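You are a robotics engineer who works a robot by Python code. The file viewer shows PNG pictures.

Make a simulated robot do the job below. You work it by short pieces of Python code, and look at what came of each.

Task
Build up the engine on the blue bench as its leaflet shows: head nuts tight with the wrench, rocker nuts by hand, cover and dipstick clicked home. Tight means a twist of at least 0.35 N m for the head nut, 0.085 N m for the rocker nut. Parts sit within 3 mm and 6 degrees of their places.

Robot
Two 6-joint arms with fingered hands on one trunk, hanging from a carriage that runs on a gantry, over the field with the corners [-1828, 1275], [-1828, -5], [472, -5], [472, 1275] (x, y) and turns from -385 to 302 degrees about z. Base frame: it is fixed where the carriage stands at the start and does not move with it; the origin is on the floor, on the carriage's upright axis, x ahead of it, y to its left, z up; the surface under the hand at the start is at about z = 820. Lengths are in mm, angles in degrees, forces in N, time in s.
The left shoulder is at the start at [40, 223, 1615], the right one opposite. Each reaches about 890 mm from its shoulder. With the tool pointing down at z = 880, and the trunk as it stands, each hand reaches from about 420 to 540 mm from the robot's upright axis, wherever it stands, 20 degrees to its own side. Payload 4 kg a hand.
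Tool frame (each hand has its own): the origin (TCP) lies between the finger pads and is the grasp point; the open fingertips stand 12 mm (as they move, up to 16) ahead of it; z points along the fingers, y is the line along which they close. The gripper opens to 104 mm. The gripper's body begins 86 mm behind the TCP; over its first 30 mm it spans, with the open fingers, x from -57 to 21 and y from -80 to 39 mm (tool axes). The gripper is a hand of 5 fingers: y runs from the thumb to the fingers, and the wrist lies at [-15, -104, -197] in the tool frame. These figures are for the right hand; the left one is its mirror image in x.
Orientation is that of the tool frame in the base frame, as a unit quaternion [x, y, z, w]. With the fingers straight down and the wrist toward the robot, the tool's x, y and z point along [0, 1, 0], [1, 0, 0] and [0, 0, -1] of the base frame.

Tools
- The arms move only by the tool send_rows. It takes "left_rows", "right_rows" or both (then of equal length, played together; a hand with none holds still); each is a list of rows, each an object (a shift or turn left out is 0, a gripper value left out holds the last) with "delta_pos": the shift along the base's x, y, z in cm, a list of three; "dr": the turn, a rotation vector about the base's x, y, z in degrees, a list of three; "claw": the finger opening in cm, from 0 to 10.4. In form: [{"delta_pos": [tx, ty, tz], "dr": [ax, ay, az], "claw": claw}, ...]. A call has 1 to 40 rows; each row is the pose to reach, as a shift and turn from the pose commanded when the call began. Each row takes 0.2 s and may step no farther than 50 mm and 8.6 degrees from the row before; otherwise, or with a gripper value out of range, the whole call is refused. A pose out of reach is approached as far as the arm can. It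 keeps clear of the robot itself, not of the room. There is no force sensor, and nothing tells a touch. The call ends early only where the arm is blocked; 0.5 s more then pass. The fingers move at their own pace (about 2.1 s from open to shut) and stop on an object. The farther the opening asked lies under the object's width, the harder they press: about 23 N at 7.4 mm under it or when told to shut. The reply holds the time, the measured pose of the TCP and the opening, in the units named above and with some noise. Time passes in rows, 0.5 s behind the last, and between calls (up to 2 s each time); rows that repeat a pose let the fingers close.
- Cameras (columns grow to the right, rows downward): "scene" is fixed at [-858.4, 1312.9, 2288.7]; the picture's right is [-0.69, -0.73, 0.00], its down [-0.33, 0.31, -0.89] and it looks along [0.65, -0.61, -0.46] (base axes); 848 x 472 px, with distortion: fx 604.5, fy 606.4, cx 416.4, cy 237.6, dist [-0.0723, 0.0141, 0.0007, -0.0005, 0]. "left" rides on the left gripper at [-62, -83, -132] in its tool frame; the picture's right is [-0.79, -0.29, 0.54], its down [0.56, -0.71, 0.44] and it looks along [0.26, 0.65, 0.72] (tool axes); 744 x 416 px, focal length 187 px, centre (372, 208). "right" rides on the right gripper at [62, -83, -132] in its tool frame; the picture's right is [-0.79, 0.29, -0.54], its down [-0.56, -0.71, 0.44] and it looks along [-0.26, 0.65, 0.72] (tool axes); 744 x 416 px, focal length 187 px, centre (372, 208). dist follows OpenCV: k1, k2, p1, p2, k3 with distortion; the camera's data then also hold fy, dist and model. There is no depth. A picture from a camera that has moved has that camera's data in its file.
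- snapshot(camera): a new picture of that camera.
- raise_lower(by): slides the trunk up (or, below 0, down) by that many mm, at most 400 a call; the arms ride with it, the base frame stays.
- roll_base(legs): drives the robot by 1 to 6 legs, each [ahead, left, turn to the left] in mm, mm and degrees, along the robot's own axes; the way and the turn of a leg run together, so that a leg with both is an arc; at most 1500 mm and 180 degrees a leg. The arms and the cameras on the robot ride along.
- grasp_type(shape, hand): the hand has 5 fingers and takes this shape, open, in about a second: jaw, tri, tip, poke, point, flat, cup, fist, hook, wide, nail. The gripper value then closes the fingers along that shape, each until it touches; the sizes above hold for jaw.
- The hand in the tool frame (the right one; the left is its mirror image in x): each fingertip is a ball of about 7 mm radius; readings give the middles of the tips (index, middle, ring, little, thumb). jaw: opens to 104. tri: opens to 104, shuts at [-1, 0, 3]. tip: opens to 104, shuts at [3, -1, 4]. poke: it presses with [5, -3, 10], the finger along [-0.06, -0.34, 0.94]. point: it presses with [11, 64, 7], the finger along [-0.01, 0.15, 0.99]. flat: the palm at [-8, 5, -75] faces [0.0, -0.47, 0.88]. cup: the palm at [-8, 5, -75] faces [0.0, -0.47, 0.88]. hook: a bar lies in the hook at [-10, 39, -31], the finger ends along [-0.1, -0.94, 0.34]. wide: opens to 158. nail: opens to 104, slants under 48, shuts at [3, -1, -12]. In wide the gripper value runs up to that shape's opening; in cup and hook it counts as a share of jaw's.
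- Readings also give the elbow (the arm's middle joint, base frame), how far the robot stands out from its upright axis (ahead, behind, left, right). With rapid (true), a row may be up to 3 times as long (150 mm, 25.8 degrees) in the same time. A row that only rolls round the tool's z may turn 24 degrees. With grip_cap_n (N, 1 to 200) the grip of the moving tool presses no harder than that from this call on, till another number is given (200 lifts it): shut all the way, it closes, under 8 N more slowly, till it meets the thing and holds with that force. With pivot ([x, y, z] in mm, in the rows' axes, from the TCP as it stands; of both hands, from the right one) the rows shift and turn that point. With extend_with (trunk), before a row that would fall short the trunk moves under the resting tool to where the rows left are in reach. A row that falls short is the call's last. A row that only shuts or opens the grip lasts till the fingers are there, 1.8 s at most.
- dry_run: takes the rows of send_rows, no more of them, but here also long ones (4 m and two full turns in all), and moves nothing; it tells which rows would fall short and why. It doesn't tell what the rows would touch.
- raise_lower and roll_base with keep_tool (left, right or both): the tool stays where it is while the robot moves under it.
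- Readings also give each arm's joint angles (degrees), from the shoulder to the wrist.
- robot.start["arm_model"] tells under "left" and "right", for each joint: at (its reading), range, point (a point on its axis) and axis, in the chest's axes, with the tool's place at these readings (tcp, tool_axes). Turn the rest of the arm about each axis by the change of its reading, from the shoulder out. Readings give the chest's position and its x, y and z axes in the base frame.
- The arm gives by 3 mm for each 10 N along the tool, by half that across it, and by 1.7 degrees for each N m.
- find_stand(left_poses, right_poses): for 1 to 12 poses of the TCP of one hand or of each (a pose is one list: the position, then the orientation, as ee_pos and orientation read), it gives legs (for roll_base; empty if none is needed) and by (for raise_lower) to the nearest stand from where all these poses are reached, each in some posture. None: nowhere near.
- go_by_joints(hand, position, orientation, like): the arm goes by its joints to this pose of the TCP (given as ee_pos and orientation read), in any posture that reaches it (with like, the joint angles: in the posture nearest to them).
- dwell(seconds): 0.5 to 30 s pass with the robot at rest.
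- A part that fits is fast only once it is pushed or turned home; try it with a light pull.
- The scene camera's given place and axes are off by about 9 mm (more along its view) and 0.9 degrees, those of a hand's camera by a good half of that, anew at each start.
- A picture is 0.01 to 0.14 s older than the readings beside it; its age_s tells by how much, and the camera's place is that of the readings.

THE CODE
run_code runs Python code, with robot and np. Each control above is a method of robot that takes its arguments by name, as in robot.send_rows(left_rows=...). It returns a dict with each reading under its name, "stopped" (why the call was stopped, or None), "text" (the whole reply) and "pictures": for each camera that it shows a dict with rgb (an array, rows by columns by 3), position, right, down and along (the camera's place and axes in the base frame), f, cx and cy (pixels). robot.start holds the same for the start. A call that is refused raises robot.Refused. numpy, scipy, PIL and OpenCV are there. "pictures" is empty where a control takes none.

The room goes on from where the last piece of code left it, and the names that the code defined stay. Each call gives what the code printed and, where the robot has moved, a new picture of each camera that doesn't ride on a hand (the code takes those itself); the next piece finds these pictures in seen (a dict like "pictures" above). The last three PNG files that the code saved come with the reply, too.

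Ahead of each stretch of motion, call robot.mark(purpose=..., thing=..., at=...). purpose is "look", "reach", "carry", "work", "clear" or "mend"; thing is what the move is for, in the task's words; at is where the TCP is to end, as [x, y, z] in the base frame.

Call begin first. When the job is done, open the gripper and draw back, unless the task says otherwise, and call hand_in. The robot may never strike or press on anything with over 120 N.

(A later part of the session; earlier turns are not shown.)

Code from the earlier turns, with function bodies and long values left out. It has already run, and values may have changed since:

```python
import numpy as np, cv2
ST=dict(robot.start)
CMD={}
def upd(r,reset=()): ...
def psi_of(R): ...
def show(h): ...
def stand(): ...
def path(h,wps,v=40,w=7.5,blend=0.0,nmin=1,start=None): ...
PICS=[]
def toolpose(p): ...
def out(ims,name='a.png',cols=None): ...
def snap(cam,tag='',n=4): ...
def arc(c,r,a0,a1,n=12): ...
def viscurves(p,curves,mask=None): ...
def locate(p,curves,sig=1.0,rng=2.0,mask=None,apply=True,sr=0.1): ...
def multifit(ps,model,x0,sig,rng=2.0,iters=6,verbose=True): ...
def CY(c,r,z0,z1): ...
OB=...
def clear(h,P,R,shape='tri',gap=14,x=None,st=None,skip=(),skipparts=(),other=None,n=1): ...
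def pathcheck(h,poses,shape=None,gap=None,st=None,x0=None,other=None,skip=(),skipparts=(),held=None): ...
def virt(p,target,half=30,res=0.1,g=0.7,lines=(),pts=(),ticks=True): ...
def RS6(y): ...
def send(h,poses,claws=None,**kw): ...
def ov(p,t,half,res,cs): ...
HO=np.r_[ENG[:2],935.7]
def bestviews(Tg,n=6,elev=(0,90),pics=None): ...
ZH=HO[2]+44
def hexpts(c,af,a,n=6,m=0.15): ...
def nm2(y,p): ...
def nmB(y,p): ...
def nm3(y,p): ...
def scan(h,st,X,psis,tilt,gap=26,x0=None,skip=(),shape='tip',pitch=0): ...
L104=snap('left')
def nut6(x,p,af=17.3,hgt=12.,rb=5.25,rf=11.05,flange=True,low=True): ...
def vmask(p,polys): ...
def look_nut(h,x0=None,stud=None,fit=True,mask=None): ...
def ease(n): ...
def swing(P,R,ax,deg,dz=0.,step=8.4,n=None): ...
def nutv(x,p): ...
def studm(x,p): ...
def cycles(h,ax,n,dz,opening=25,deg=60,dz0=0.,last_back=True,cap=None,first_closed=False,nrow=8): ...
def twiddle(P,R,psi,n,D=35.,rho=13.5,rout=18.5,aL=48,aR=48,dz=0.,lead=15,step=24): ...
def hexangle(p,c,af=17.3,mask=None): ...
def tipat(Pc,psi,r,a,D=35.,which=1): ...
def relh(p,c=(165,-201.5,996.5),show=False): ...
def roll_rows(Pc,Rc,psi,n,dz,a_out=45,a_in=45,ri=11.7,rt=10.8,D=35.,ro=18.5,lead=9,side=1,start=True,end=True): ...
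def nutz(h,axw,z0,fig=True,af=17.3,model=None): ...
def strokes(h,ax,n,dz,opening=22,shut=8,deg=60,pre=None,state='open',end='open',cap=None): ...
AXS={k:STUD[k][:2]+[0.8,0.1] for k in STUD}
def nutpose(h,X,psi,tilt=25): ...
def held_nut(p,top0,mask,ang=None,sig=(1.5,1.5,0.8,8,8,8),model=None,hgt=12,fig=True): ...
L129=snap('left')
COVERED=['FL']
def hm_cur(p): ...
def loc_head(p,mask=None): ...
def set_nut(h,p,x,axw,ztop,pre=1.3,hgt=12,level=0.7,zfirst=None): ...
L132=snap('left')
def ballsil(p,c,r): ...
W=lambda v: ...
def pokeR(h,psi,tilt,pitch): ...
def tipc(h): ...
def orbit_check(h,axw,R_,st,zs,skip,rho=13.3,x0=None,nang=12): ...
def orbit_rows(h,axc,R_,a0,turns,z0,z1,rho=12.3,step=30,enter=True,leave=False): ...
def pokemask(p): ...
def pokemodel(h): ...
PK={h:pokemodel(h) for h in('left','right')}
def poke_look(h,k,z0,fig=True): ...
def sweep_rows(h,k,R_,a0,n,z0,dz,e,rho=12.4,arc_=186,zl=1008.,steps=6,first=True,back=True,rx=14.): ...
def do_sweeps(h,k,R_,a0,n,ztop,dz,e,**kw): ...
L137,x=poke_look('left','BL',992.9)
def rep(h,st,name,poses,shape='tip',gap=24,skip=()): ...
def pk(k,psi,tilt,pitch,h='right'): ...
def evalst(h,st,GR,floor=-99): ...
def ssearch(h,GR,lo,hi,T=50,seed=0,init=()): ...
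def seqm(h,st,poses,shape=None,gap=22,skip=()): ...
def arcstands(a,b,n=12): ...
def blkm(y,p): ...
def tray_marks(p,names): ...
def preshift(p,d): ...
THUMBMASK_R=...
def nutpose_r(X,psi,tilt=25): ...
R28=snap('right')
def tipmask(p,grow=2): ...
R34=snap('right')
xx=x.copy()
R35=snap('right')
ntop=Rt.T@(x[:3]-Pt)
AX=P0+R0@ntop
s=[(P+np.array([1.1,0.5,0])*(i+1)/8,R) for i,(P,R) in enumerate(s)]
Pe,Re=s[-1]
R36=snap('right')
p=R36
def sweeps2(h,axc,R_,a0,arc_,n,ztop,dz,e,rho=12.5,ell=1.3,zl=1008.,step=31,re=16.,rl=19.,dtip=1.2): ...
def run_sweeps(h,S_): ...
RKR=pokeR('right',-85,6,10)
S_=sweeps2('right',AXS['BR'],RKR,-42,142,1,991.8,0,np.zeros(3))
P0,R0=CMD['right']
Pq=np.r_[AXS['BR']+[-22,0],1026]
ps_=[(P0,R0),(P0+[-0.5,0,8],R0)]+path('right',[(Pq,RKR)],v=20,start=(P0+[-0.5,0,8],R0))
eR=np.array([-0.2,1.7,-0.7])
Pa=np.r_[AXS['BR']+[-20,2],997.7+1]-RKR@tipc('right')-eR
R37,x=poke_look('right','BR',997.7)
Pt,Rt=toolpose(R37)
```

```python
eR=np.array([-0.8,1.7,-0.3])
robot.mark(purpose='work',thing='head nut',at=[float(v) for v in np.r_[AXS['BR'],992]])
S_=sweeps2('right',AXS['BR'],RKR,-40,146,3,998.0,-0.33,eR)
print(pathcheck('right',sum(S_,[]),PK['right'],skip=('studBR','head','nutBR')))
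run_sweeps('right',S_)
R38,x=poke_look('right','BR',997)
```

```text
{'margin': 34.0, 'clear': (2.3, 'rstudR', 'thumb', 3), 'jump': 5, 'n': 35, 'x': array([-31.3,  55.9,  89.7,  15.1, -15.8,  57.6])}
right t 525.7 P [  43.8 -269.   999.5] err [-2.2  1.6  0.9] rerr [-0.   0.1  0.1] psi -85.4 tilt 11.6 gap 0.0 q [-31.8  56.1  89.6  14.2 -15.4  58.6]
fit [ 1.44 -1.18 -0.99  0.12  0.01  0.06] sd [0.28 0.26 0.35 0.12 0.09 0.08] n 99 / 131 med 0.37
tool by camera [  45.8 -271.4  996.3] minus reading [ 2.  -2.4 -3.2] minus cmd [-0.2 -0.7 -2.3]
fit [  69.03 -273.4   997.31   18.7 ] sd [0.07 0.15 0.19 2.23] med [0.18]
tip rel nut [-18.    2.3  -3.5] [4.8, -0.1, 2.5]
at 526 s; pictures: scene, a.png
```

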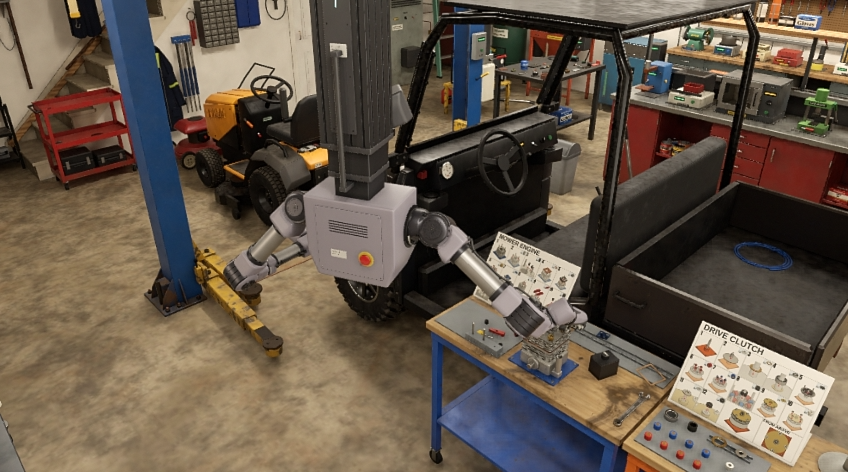

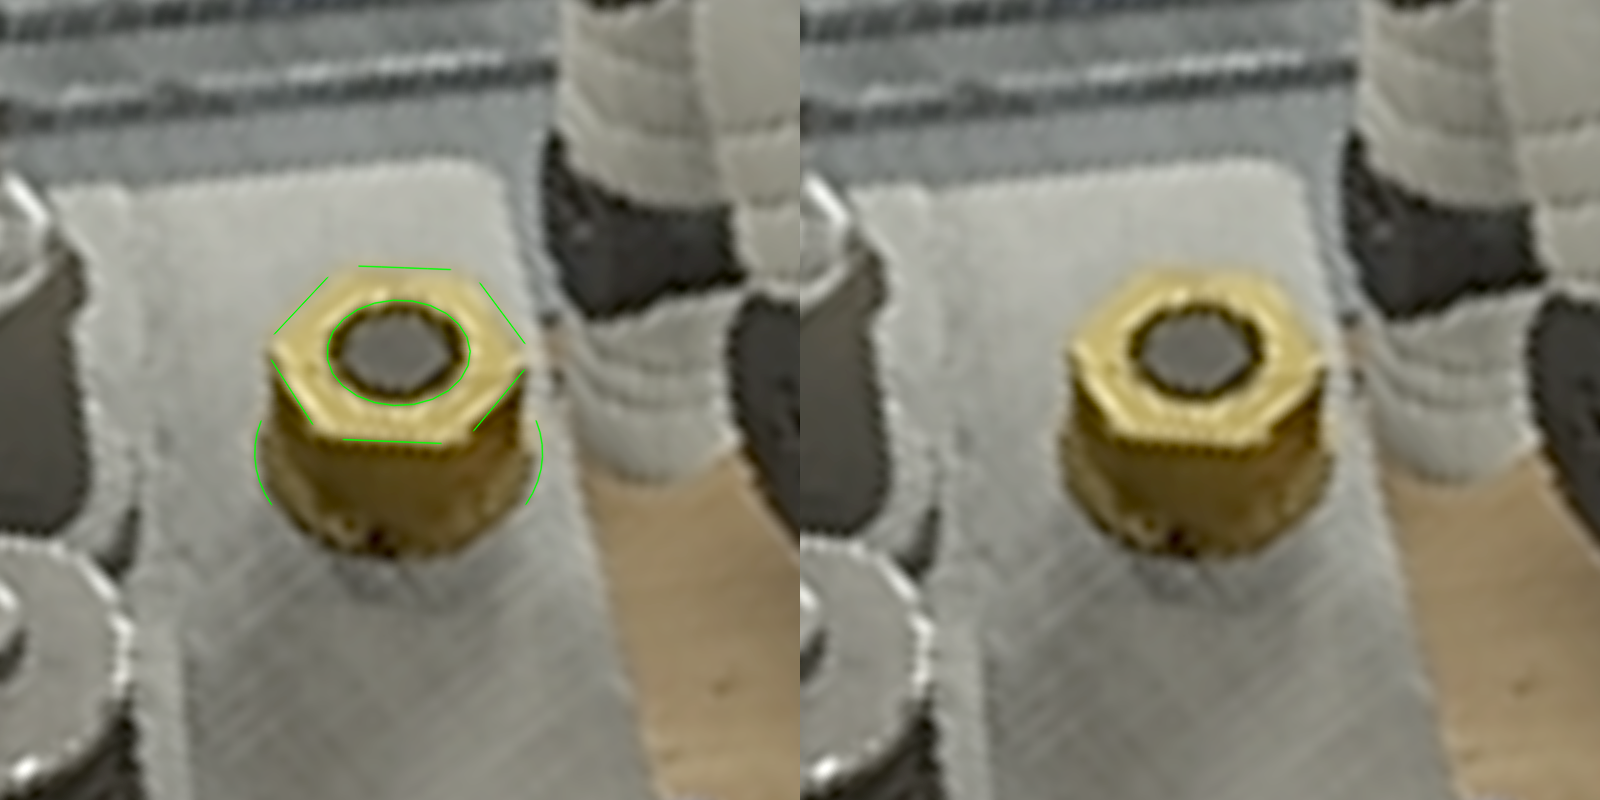

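```python
good=[L104,L129,L132,L137,R28,R34,R36]
for q in good: q['mask']=pokemask(q) if q in (L132,L137) else tipmask(q)
def featm(y,p):
    cs=[]
    for s in (1,-1):
        cs.append((arc(HO+[s*y[0],y[1],y[2]],y[3],0,360,30),0))
    return cs
good=[q for q in good]
yv=multifit(good,featm,[17,-3.5,73,9],[1,1,1,0.5],rng=1.5)
def featp(y,p):
    cs=[]
    for s in (1,-1):
        c=HO+[s*y[0],y[1],y[2]];az=np.degrees(np.arctan2(*(p['position']-c)[[1,0]]))
        cs.append((arc(c,y[3],az-100,az+100,18),0))
    return cs
yp=multifit(good,featp,[17,-31.4,80,6.7],[1,1,1,0.5],rng=1.2)
out([ov(q,HO+[0,-15,65],45,0.2,featm(yv,q)+featp(yp,q)) for q in good[:6]],'a.png',3)
```

```text
Traceback (most recent call last):
  File "code283", line 2, in <module>
    for q in good: q['mask']=pokemask(q) if q in (L132,L137) else tipmask(q)
                                            ^^^^^^^^^^^^^^^^
ValueError: The truth value of an array with more than one element is ambiguous. Use a.any() or a.all()
at 526 s; pictures: none, as the robot has not moved
```

```python
good=[L104,L129,L132,L137,R28,R34,R36]
for q in good: q['mask']=pokemask(q) if q['id'] in (L132['id'],L137['id']) else tipmask(q)
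def featm(y,p): return [(arc(HO+[s*y[0],y[1],y[2]],y[3],0,360,30),0) for s in (1,-1)]
yv=multifit(good,featm,[17,-3.5,73,9],[1,1,1,0.5],rng=1.5)
def featp(y,p):
    cs=[]
    for s in (1,-1):
        c=HO+[s*y[0],y[1],y[2]];az=np.degrees(np.arctan2(*(p['position']-c)[[1,0]]))
        cs.append((arc(c,y[3],az-100,az+100,18),0))
    return cs
yp=multifit(good,featp,[17,-31.4,80,6.7],[1,1,1,0.5],rng=1.2)
out([ov(q,HO+[0,-15,65],45,0.2,featm(yv,q)+featp(yp,q)) for q in good[:6]],'a.png',3)
```

```text
fit [16.94 -3.03 74.28  9.04] sd [0.03 0.04 0.07 0.02] med [0.2  0.2  0.2  0.2  0.3  0.25 0.2 ]
fit [ 17.   -31.21  81.04   6.63] sd [0.03 0.06 0.09 0.04] med [0.22 0.13 0.12 0.21 0.19 0.13 0.15]
at 526 s; pictures: a.png
```

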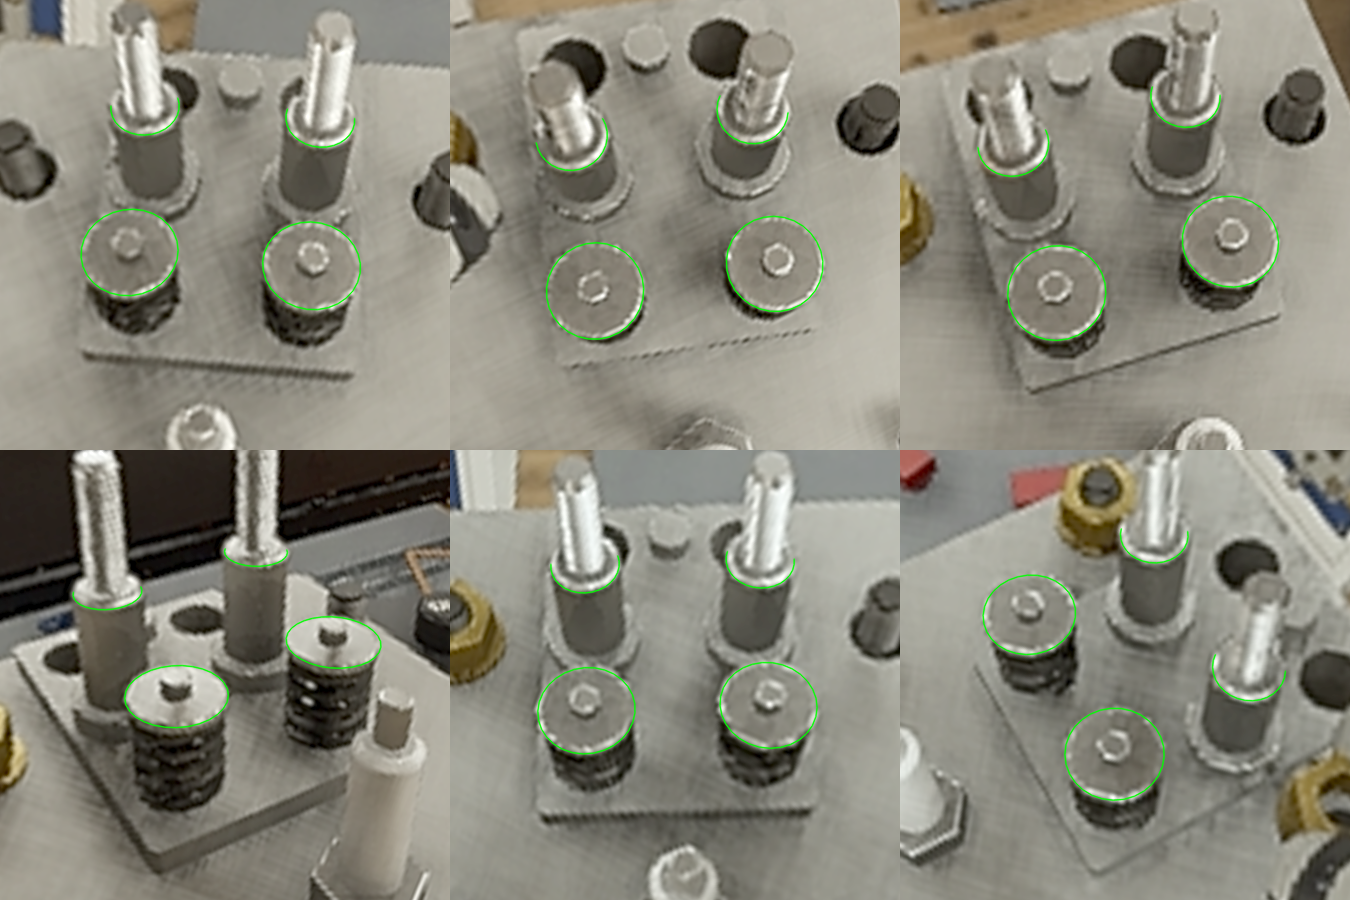

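```python
_hm_old=hm_cur
SEATED={'FL':14.6,'BL':51.8}
EXTRA=dict(valves=True,peds=True)
def hm_cur(p):
    cs=_hm_old(p)
    if EXTRA['valves']: cs+=featm(yv,p)
    if EXTRA['peds']: cs+=featp(yp,p)
    for k,a in SEATED.items():
        if a is not None: cs+=[(c,0) for c in hexpts(np.r_[AXS[k]-[0.15,0.1],991.9],17.3,a,n=5)]
    return cs
def start_at(p,e):
    for _ in range(2):
        Pt,Rt=toolpose(p);preshift(p,p['cmd'][0]+e-Pt)
def loc_head(p,mask=None,e=None,curves=None):
    if e is not None: start_at(p,np.array(e,float))
    m=tipmask(p) if mask is None else mask
    import io,contextlib
    with contextlib.redirect_stdout(io.StringIO()): locate(p,curves or hm_cur(p),sig=1.5,rng=2.2,mask=m,sr=0.15)
    return locate(p,curves or hm_cur(p),sig=1.0,rng=1.2,mask=m,sr=0.1)
def poke_look(h,k,z0,e,fig=True,p=None):
    p=p or snap(h);Pt,Rt=loc_head(p,mask=pokemask(p),e=e);p['mask']=None
    a=hexangle(p,np.r_[AXS[k],z0])
    x=multifit([p],nutv,np.r_[AXS[k],z0,a],[0.15,0.15,3,5],rng=2.0)
    print('tip rel nut',Pt+Rt@tipc(h)-x[:3],ST[h+'_fingertips'][0])
    if fig: out([virt(p,np.r_[AXS[k],992],half=30,res=0.075,lines=[u for u,_ in nutv(x,p)]),ov(p,HO+[0,-10,50],80,0.2,viscurves(p,hm_cur(p),pokemask(p)))],'a.png')
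    return p,x
poke_look('right','BR',998,[-0.5,1.7,0],p=R37,fig=False)
_=poke_look('right','BR',997,[-0.5,1.7,0],p=R38)
```

```text
fit [ 0.13  0.02 -0.05 -0.02  0.07  0.01] sd [0.17 0.16 0.14 0.06 0.06 0.04] n 225 / 289 med 0.19
tool by camera [  43.5 -271.6 1001.8] minus reading [ 1.1 -0.4  0.6] minus cmd [-0.3  1.7 -0.1]
fit [  69.03 -273.36  997.9    14.66] sd [0.06 0.15 0.2  1.84] med [0.19]
tip rel nut [-20.2   2.    1.4] [4.8, -0.1, 2.5]
fit [ 0.02 -0.08 -0.03  0.02  0.02  0.  ] sd [0.18 0.16 0.14 0.06 0.06 0.05] n 230 / 287 med 0.26
tool by camera [  46.1 -269.3  998. ] minus reading [ 2.3 -0.3 -1.5] minus cmd [ 0.1  1.4 -0.6]
fit [  69.08 -273.35  996.68   16.58] sd [0.06 0.15 0.19 2.01] med [0.11]
tip rel nut [-17.7   4.4  -1.2] [4.8, -0.1, 2.5]
at 526 s; pictures: a.png
```

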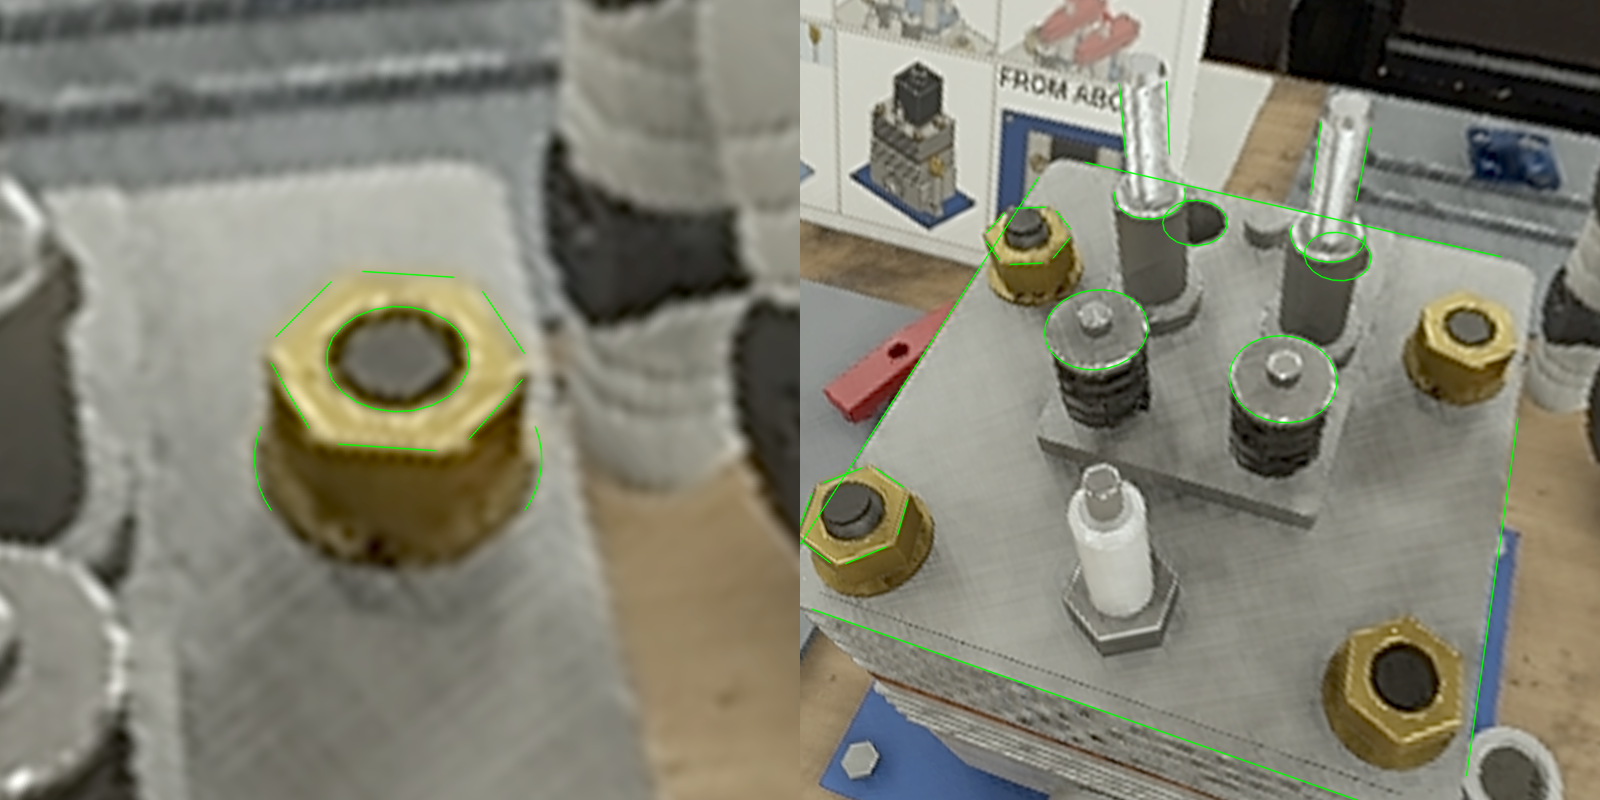

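```python
eR=np.array([-0.5,1.6,-0.6])
S_=sweeps2('right',AXS['BR'],RKR,-40,146,12,996.85,-0.333,eR,dtip=1.0)
run_sweeps('right',S_)
R39,x=poke_look('right','BR',992.9,[0,1.5,-0.4])
```

```text
right t 554.5 P [  43.4 -268.3  993.2] err [-2.3  2.2 -1.7] rerr [-0.1  0.2  0.1] psi -85.4 tilt 11.6 gap 0.0 q [-31.   55.2  89.1  15.7 -15.6  56.1]
fit [-0.08  0.02 -0.05 -0.02 -0.    0.06] sd [0.16 0.15 0.13 0.06 0.06 0.04] n 226 / 287 med 0.2
tool by camera [  45.5 -269.5  994. ] minus reading [ 2.1 -1.2  0.8] minus cmd [-0.2  1.1 -0.9]
fit [  69.13 -273.32  992.93   15.33] sd [0.07 0.15 0.21 1.83] med [0.18]
tip rel nut [-18.4   4.1  -1.4] [5.1, -2.2, 2.7]
at 554 s; pictures: scene, a.png
```

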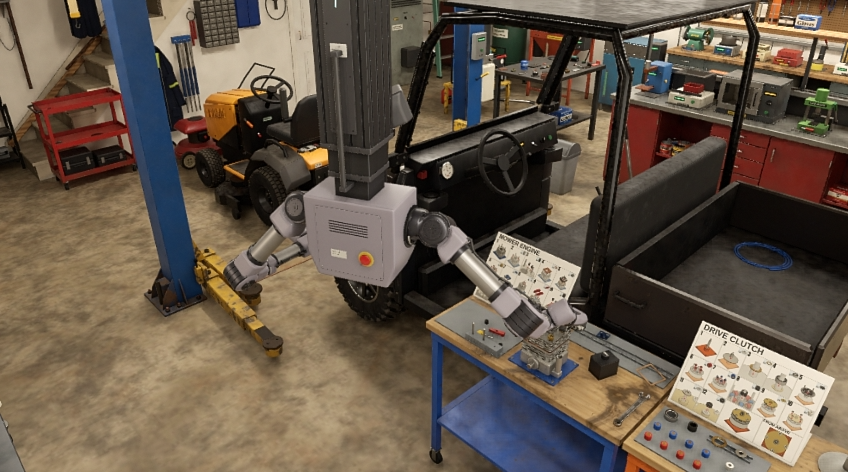

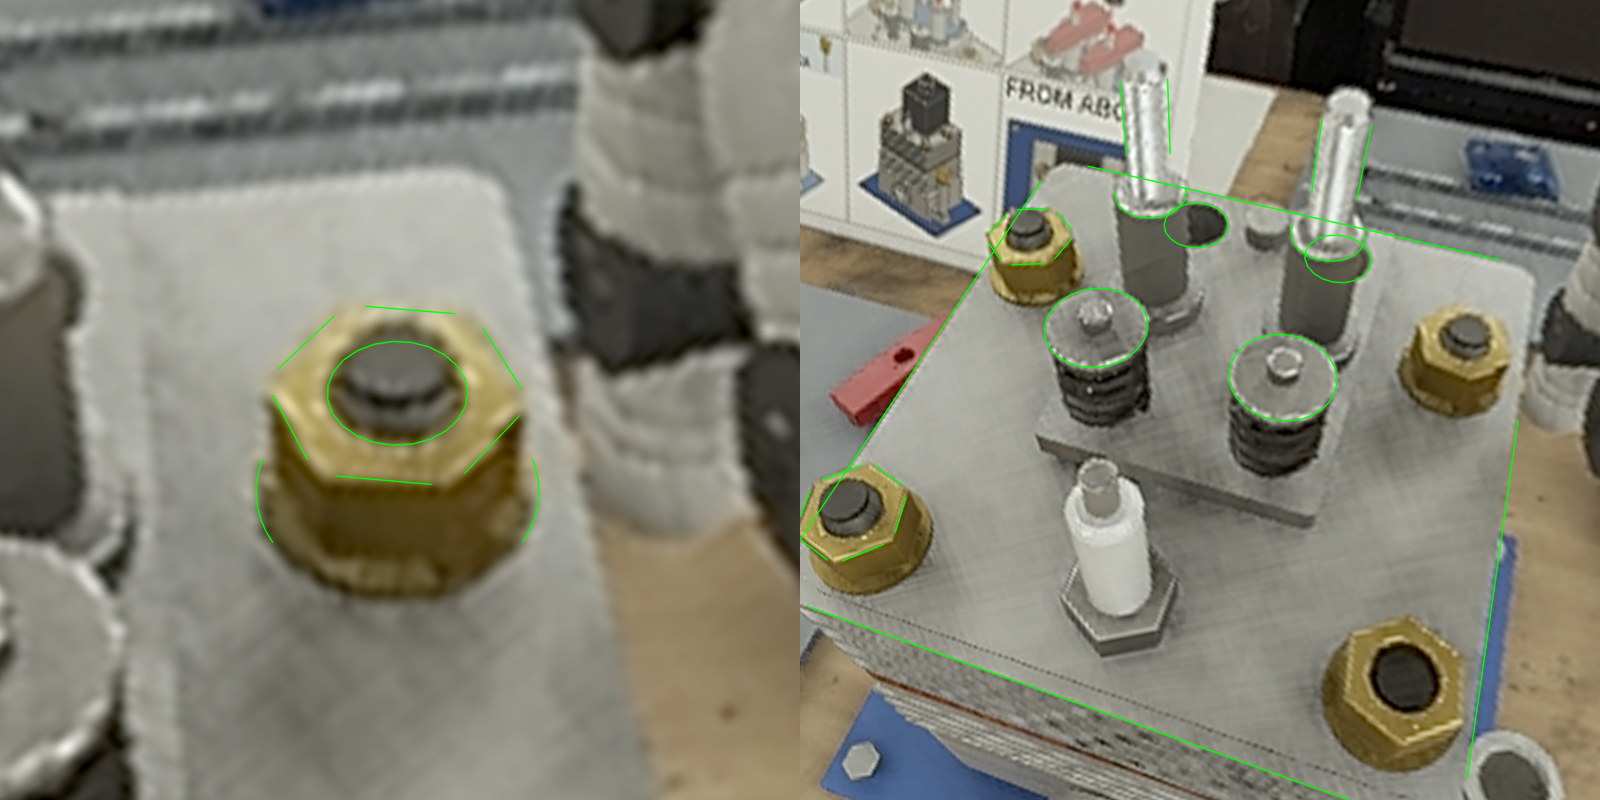

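```python
S_=sweeps2('right',AXS['BR'],RKR,-43,143,3,992.95,-0.3,eR,dtip=0.8)
run_sweeps('right',S_)
R40,x=poke_look('right','BR',992.0,[0,1.3,-0.6])
```

```text
right t 562.0 P [  44.  -268.9  994.1] err [-1.7  1.6 -0.2] rerr [-0.1  0.2  0.1] psi -85.4 tilt 11.6 gap 0.0 q [-30.8  55.   89.2  15.9 -15.8  55.7]
fit [ 0.01 -0.2   0.08  0.09 -0.01 -0.01] sd [0.17 0.16 0.14 0.06 0.06 0.05] n 213 / 287 med 0.18
tool by camera [  45.8 -269.7  993.8] minus reading [ 1.8 -0.8 -0.3] minus cmd [ 0.1  0.8 -0.6]
fit [  68.76 -273.25  991.9    40.17] sd [0.07 0.15 0.21 2.18] med [0.22]
tip rel nut [-17.7   3.8  -0.6] [4.7, -2.7, 1.6]
at 562 s; pictures: scene, a.png
```

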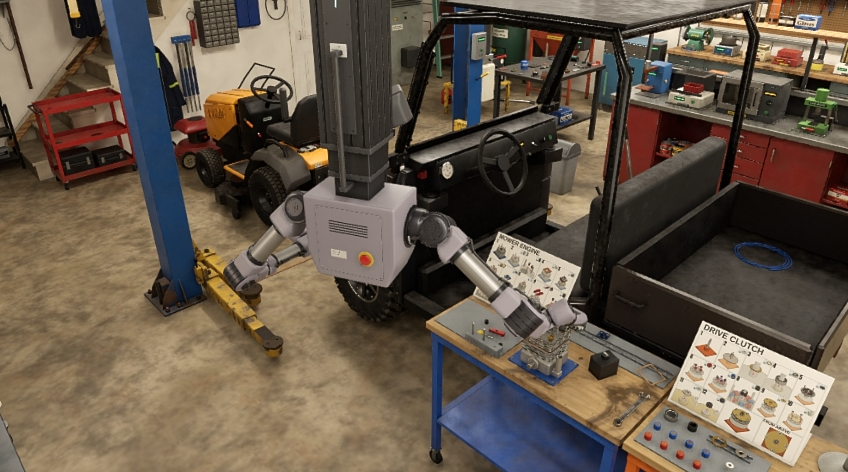

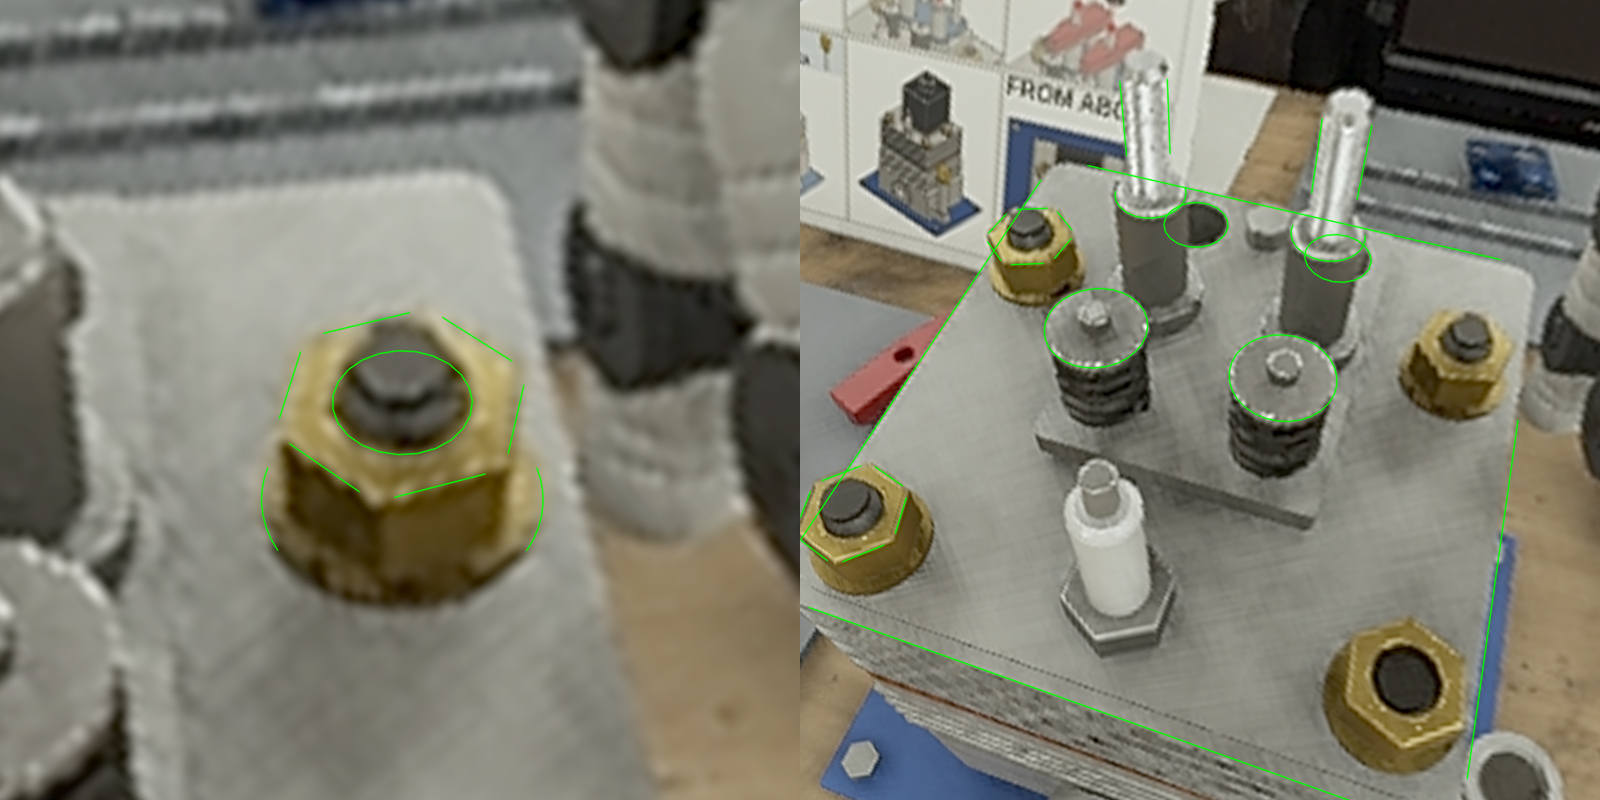

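```python
SEATED['BR']=40.2;OB['nutBR']=CY(AXS['BR'],11,ZH,996.3)
RKF=pokeR('right',-118,6,10);eR=np.array([-0.8,1.1,-0.4])
S_=sweeps2('right',AXS['FR'],RKF,-16,200,3,997.9,-0.45,eR,dtip=1.0,step=34)
P0,R0=CMD['right'];Ps=S_[0][2][0]
ap=path('right',[(P0+[-2,3,16],R0),(Ps+[-14,-8,3],RKF)],v=30,blend=6)
S_[0]=ap+S_[0][2:]
print([len(s) for s in S_],pathcheck('right',sum(S_,[]),PK['right'],skip=('studFR','head','nutFR','nutBR')),pathcheck('right',ap,PK['right'],skip=('head',)))
robot.mark(purpose='work',thing='head nut',at=[float(v) for v in np.r_[AXS['FR'],992]])
run_sweeps('right',S_)
R41,x=poke_look('right','FR',996.6,[-0.8,1.1,-0.4])
```

```text
[17, 12, 14] {'margin': 24.5, 'clear': (9.0, 'studBR', 'indextip', 0), 'jump': 21, 'n': 43, 'x': array([-41.4,  48.4, 105.4, -17.3, -49.2, 104.6])} {'margin': 25.9, 'clear': (4.3, 'nutBR', 'indextip', 0), 'jump': 21, 'n': 7, 'x': array([-38.1,  49.8, 106.6, -12.9, -52. , 100.9])}
right t 571.6 P [  50.1 -183.2  997.6] err [-1.4  3.3 -0.8] rerr [0.  0.1 0.1] psi -118.4 tilt 11.6 gap 0.0 q [-41.8  48.6 105.3 -17.6 -49.  105. ]
fit [ 0.08  0.03  0.2   0.05  0.02 -0.01] sd [0.19 0.16 0.21 0.07 0.05 0.05] n 266 / 321 med 0.18
tool by camera [  50.6 -184.6  998.2] minus reading [ 0.5 -1.4  0.6] minus cmd [-0.9  2.  -0.2]
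fit [  68.63 -201.1   996.94   29.08] sd [0.11 0.12 0.19 2.02] med [0.19]
tip rel nut [-13.5  13.9  -1.2] [5.1, 0.2, 2.8]
at 572 s; pictures: scene, a.png
```

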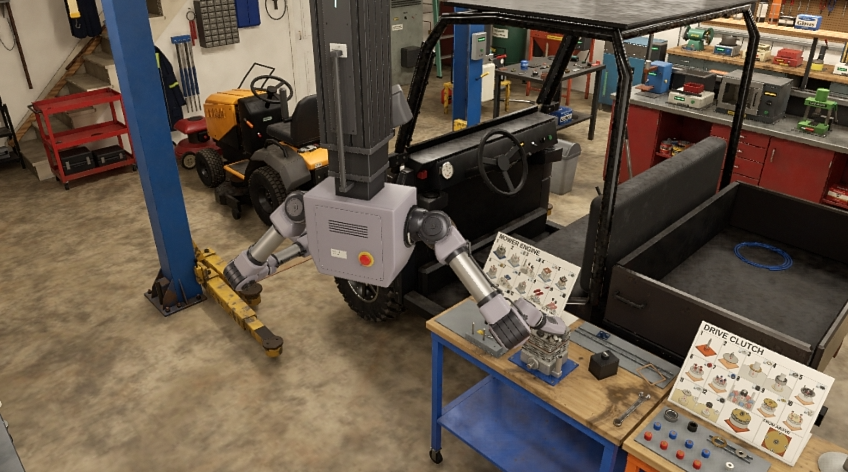

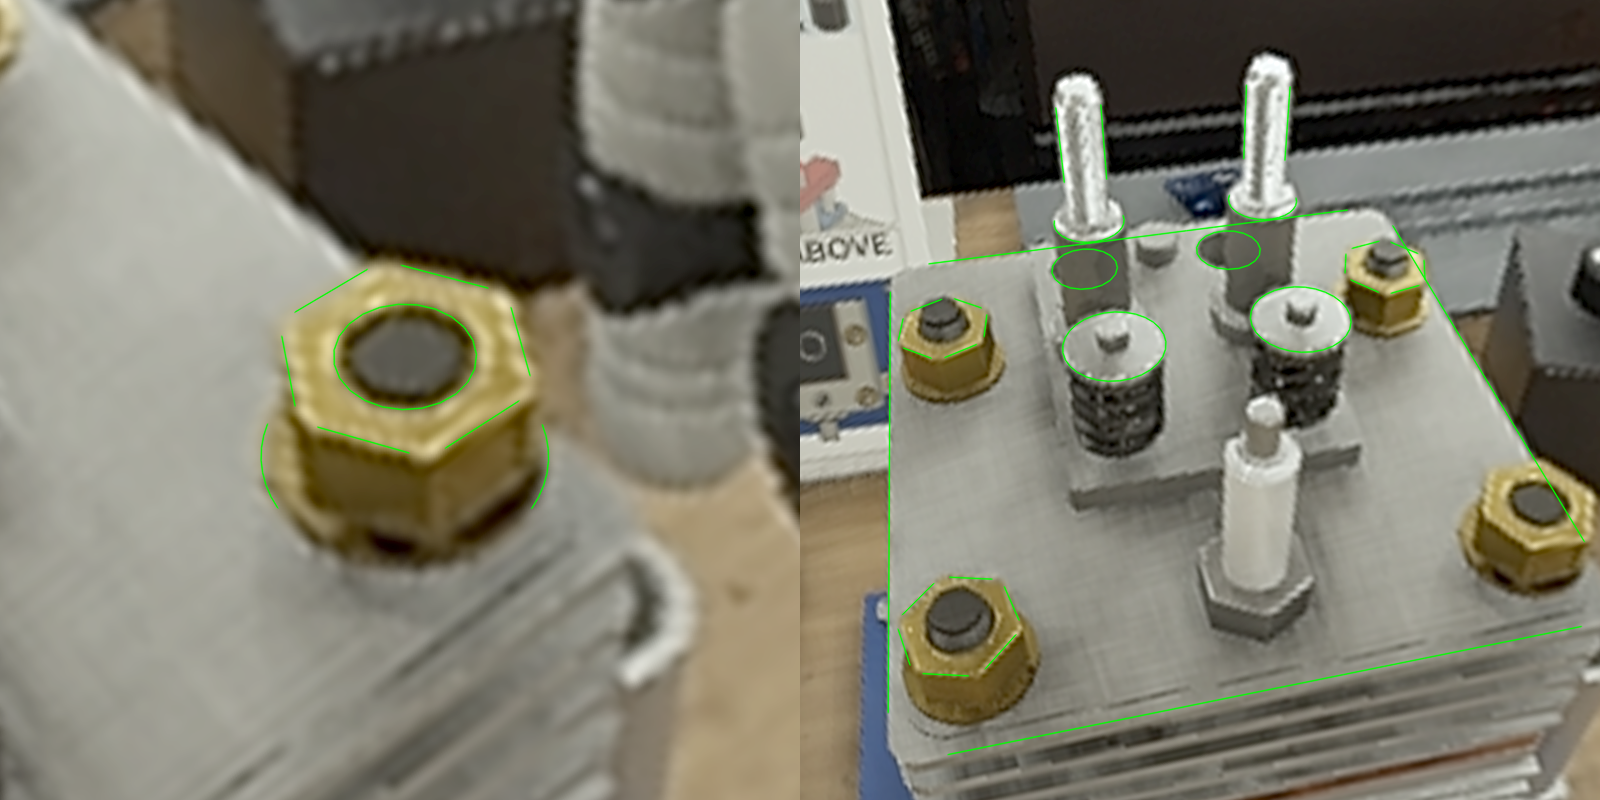

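```python
eR=np.array([-0.8,1.6,-0.4])
S_=sweeps2('right',AXS['FR']+[-0.2,0.1],RKF,-16,200,14,996.9,-0.333,eR,dtip=0.9,step=34)
run_sweeps('right',S_)
R42,x=poke_look('right','FR',992.3,[-0.8,1.6,-0.4])
```

```text
right t 608.3 P [  49.4 -184.6  992.9] err [-1.9  2.3 -1.3] rerr [0.  0.1 0.1] psi -118.4 tilt 11.6 gap 0.0 q [-41.   47.5 104.4 -17.8 -48.3 104.1]
fit [ 0.12 -0.01  0.3   0.09  0.03 -0.02] sd [0.19 0.15 0.21 0.07 0.05 0.05] n 258 / 321 med 0.18
tool by camera [  50.1 -185.3  994. ] minus reading [ 0.7 -0.7  1.1] minus cmd [-1.2  1.6 -0.2]
fit [  68.67 -201.06  992.59   18.58] sd [0.11 0.12 0.21 2.09] med [0.2]
tip rel nut [-14.   13.1  -1.1] [4.9, 0.0, 3.3]
at 608 s; pictures: scene, a.png
```

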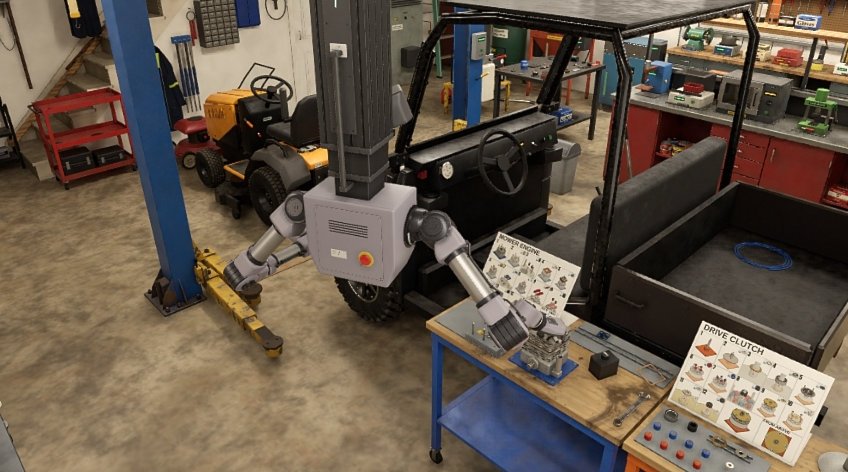

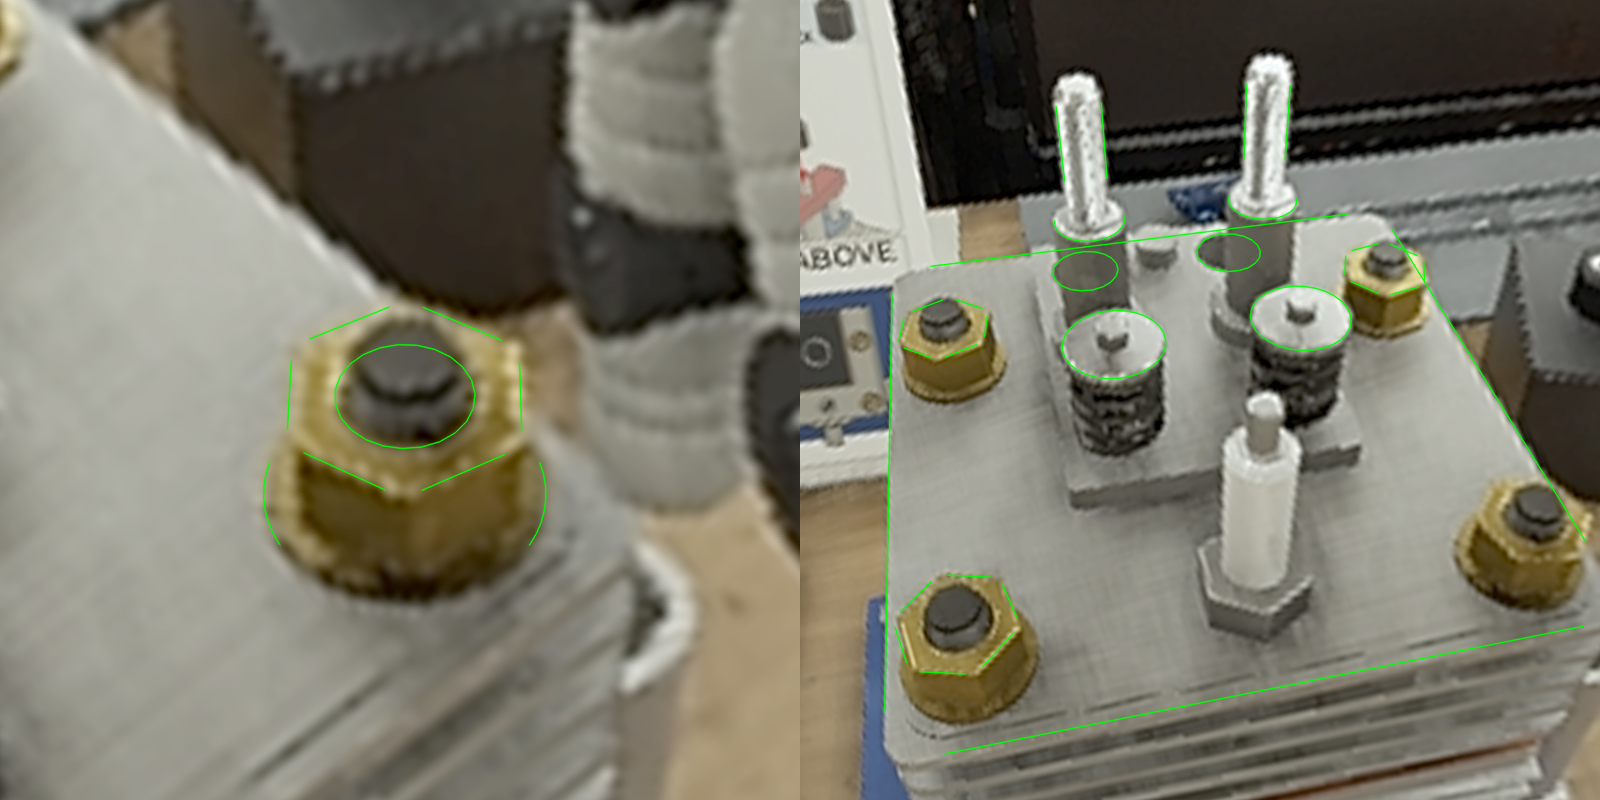

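```python
S_=sweeps2('right',AXS['FR']+[-0.2,0.1],RKF,-16,200,2,992.4,-0.25,eR,dtip=0.8,step=34)
run_sweeps('right',S_)
R43,x=poke_look('right','FR',992.1,[-1.0,1.6,-0.3])
```

```text
right t 613.7 P [  49.4 -185.1  992.9] err [-1.9  1.8 -1.1] rerr [0.  0.1 0.1] psi -118.4 tilt 11.6 gap 0.0 q [-40.8  47.4 104.4 -17.8 -48.3 103.9]
fit [ 0.07 -0.02  0.13  0.03  0.01 -0.01] sd [0.19 0.16 0.22 0.07 0.05 0.05] n 250 / 321 med 0.16
tool by camera [  50.1 -185.9  993.9] minus reading [ 0.7 -0.8  1. ] minus cmd [-1.2  1.  -0.1]
fit [  68.68 -201.1   992.56   13.47] sd [0.11 0.12 0.21 2.09] med [0.14]
tip rel nut [-14.   12.5  -1.2] [4.9, 0.0, 3.3]
at 614 s; pictures: scene, a.png
```

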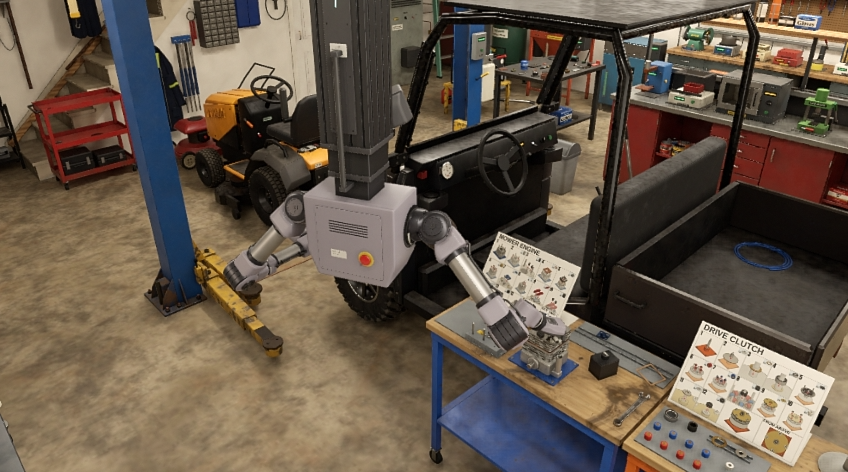

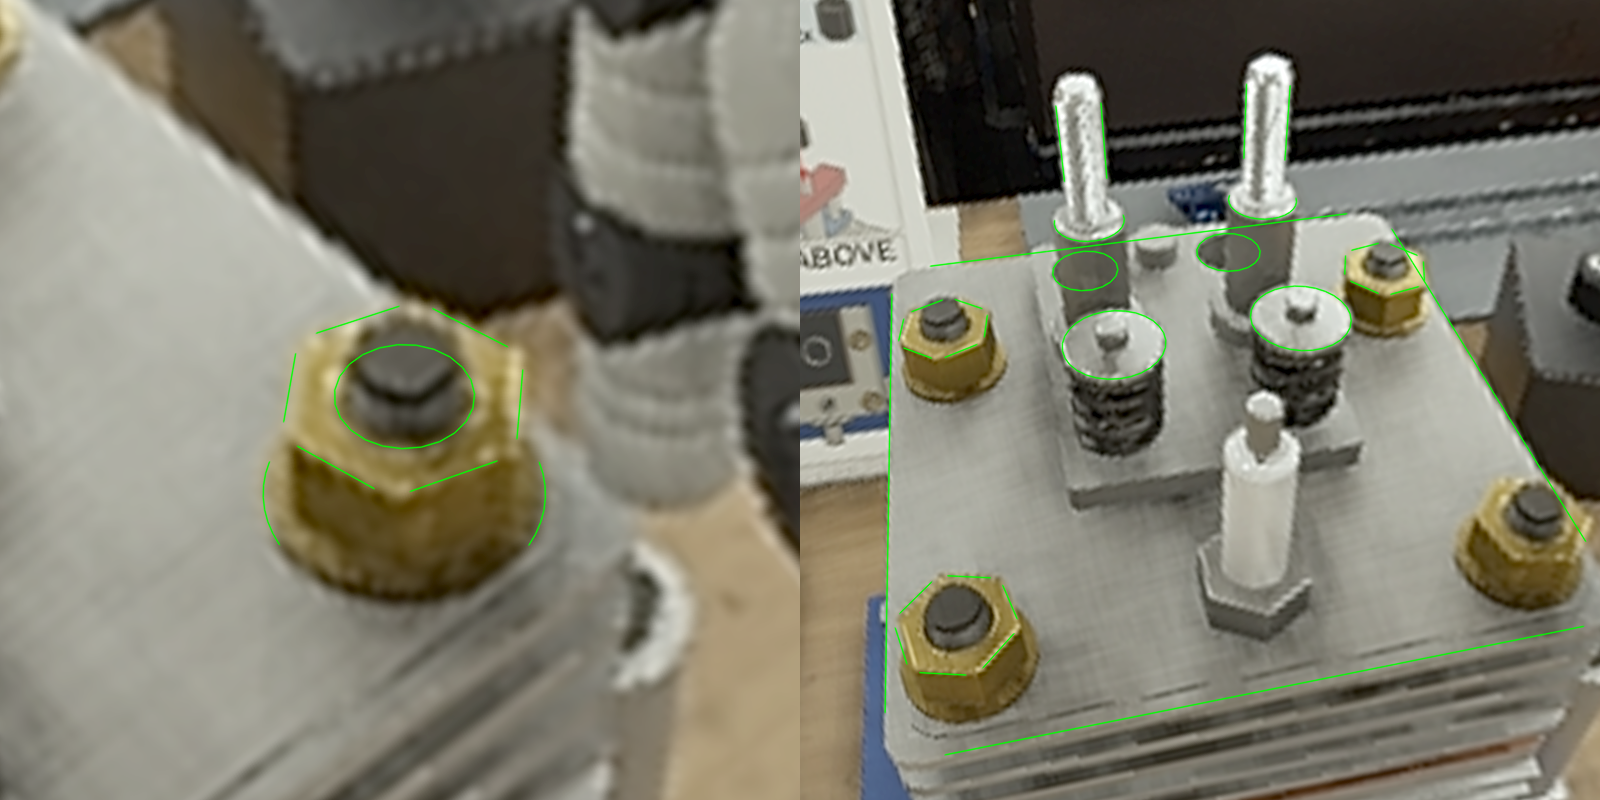

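```python
def nutstud(x,p):
    c=np.array([x[0],x[1],x[4]]);az=np.degrees(np.arctan2(*(p['position']-c)[[1,0]]))
    return [(q,0) for q in hexpts(np.array(x[:3]),17.3,x[3],n=6)]+[(arc(np.array(x[:3]),5.25,az-80,az+80,14),0),(arc(c,4.3,az+110,az+250,12),0)]
ims=[]
for k,a in (('FL',14.6),('BL',51.8),('BR',40.2),('FR',13.5)):
    pp=[R43,R40] if k!='FR' else [R43,R42]
    for q in pp: q['mask']=None
    x=multifit(pp,nutstud,np.r_[AXS[k],992,a,996.3],[0.5,0.5,1,4,1],rng=1.2);print(k,x[4]-x[2])
    ims+=[virt(R43,np.r_[AXS[k],990],half=16,res=0.08,lines=[u for u,_ in nutstud(x,R43)])]
out(ims,'a.png')
```

```text
fit [ 164.36 -201.37  992.24   13.28  996.45] sd [0.06 0.07 0.13 0.83 0.14] med [0.22 0.22]
FL 4.216194752187903
fit [ 164.25 -272.69  992.68   45.37  996.94] sd [0.08 0.18 0.18 1.28 0.19] med [0.16 0.2 ]
BL 4.265572210316691
fit [  68.82 -272.93  992.33   40.91  996.73] sd [0.09 0.22 0.23 1.59 0.23] med [0.15 0.17]
BR 4.402487100160556
fit [  68.6  -201.03  992.59   15.27  996.45] sd [0.25 0.28 0.43 1.52 0.39] med [0.13 0.19]
FR 3.8555807851636246
at 614 s; pictures: a.png
```

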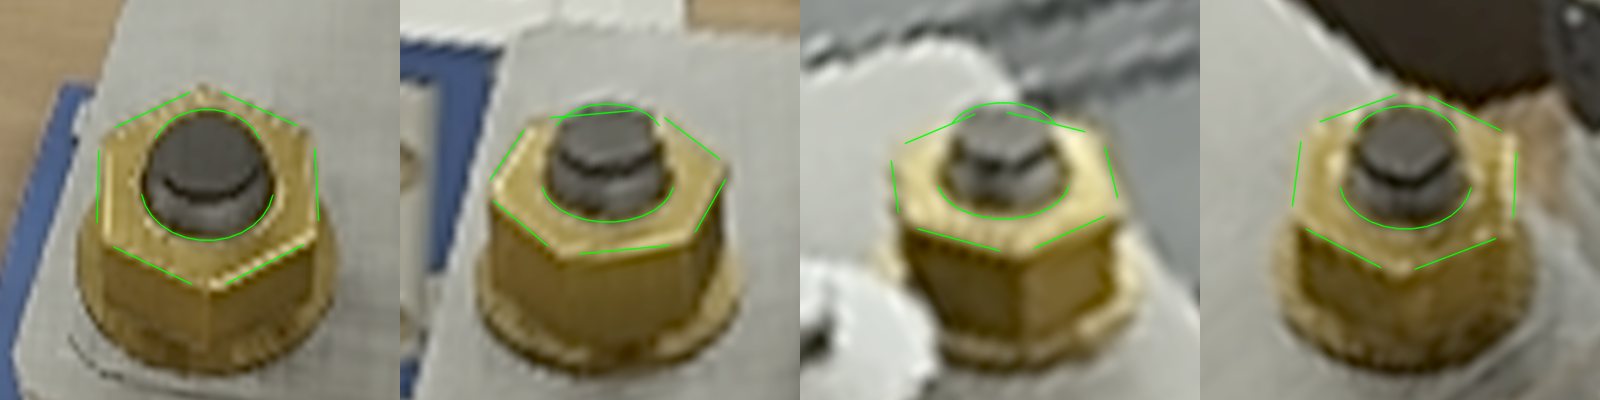

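```python
SEATED.update(FL=13.8,BL=47.5,BR=40.5,FR=14.3);OB['nutFR']=CY(AXS['FR'],11,ZH,996.3)
for T_ in ([-245.5,-173,826],[-242,-358,826],[-244,-265,824]):
    print(bestviews(np.array(T_,float),8))
ims=[]
for T_ in ([-245.5,-173,826],[-242,-358,826]):
    for b in bestviews(np.array(T_,float),4): ims.append(virt(PICS[b[1]],T_,half=32,res=0.16))
out(ims,'a.png',4)
```

```text
[(137, 75, 70, 21), (140, 77, 71, 14), (141, 76, 71, 19), (145, 79, 70, 26), (145, 80, 70, 26), (146, 82, 71, 24), (153, 78, 73, 15), (157, 83, 72, 25)]
[(192, 110, 75, -11), (192, 118, 70, -3), (209, 120, 70, 2), (222, 116, 75, -13), (232, 122, 71, 6), (243, 77, 38, 76), (244, 76, 37, 77), (246, 75, 36, 77)]
[(186, 75, 52, 66), (186, 77, 54, 64), (187, 76, 53, 66), (195, 79, 52, 66), (195, 80, 52, 66), (195, 82, 53, 66), (197, 78, 56, 65), (205, 84, 53, 62)]
at 614 s; pictures: a.png
```

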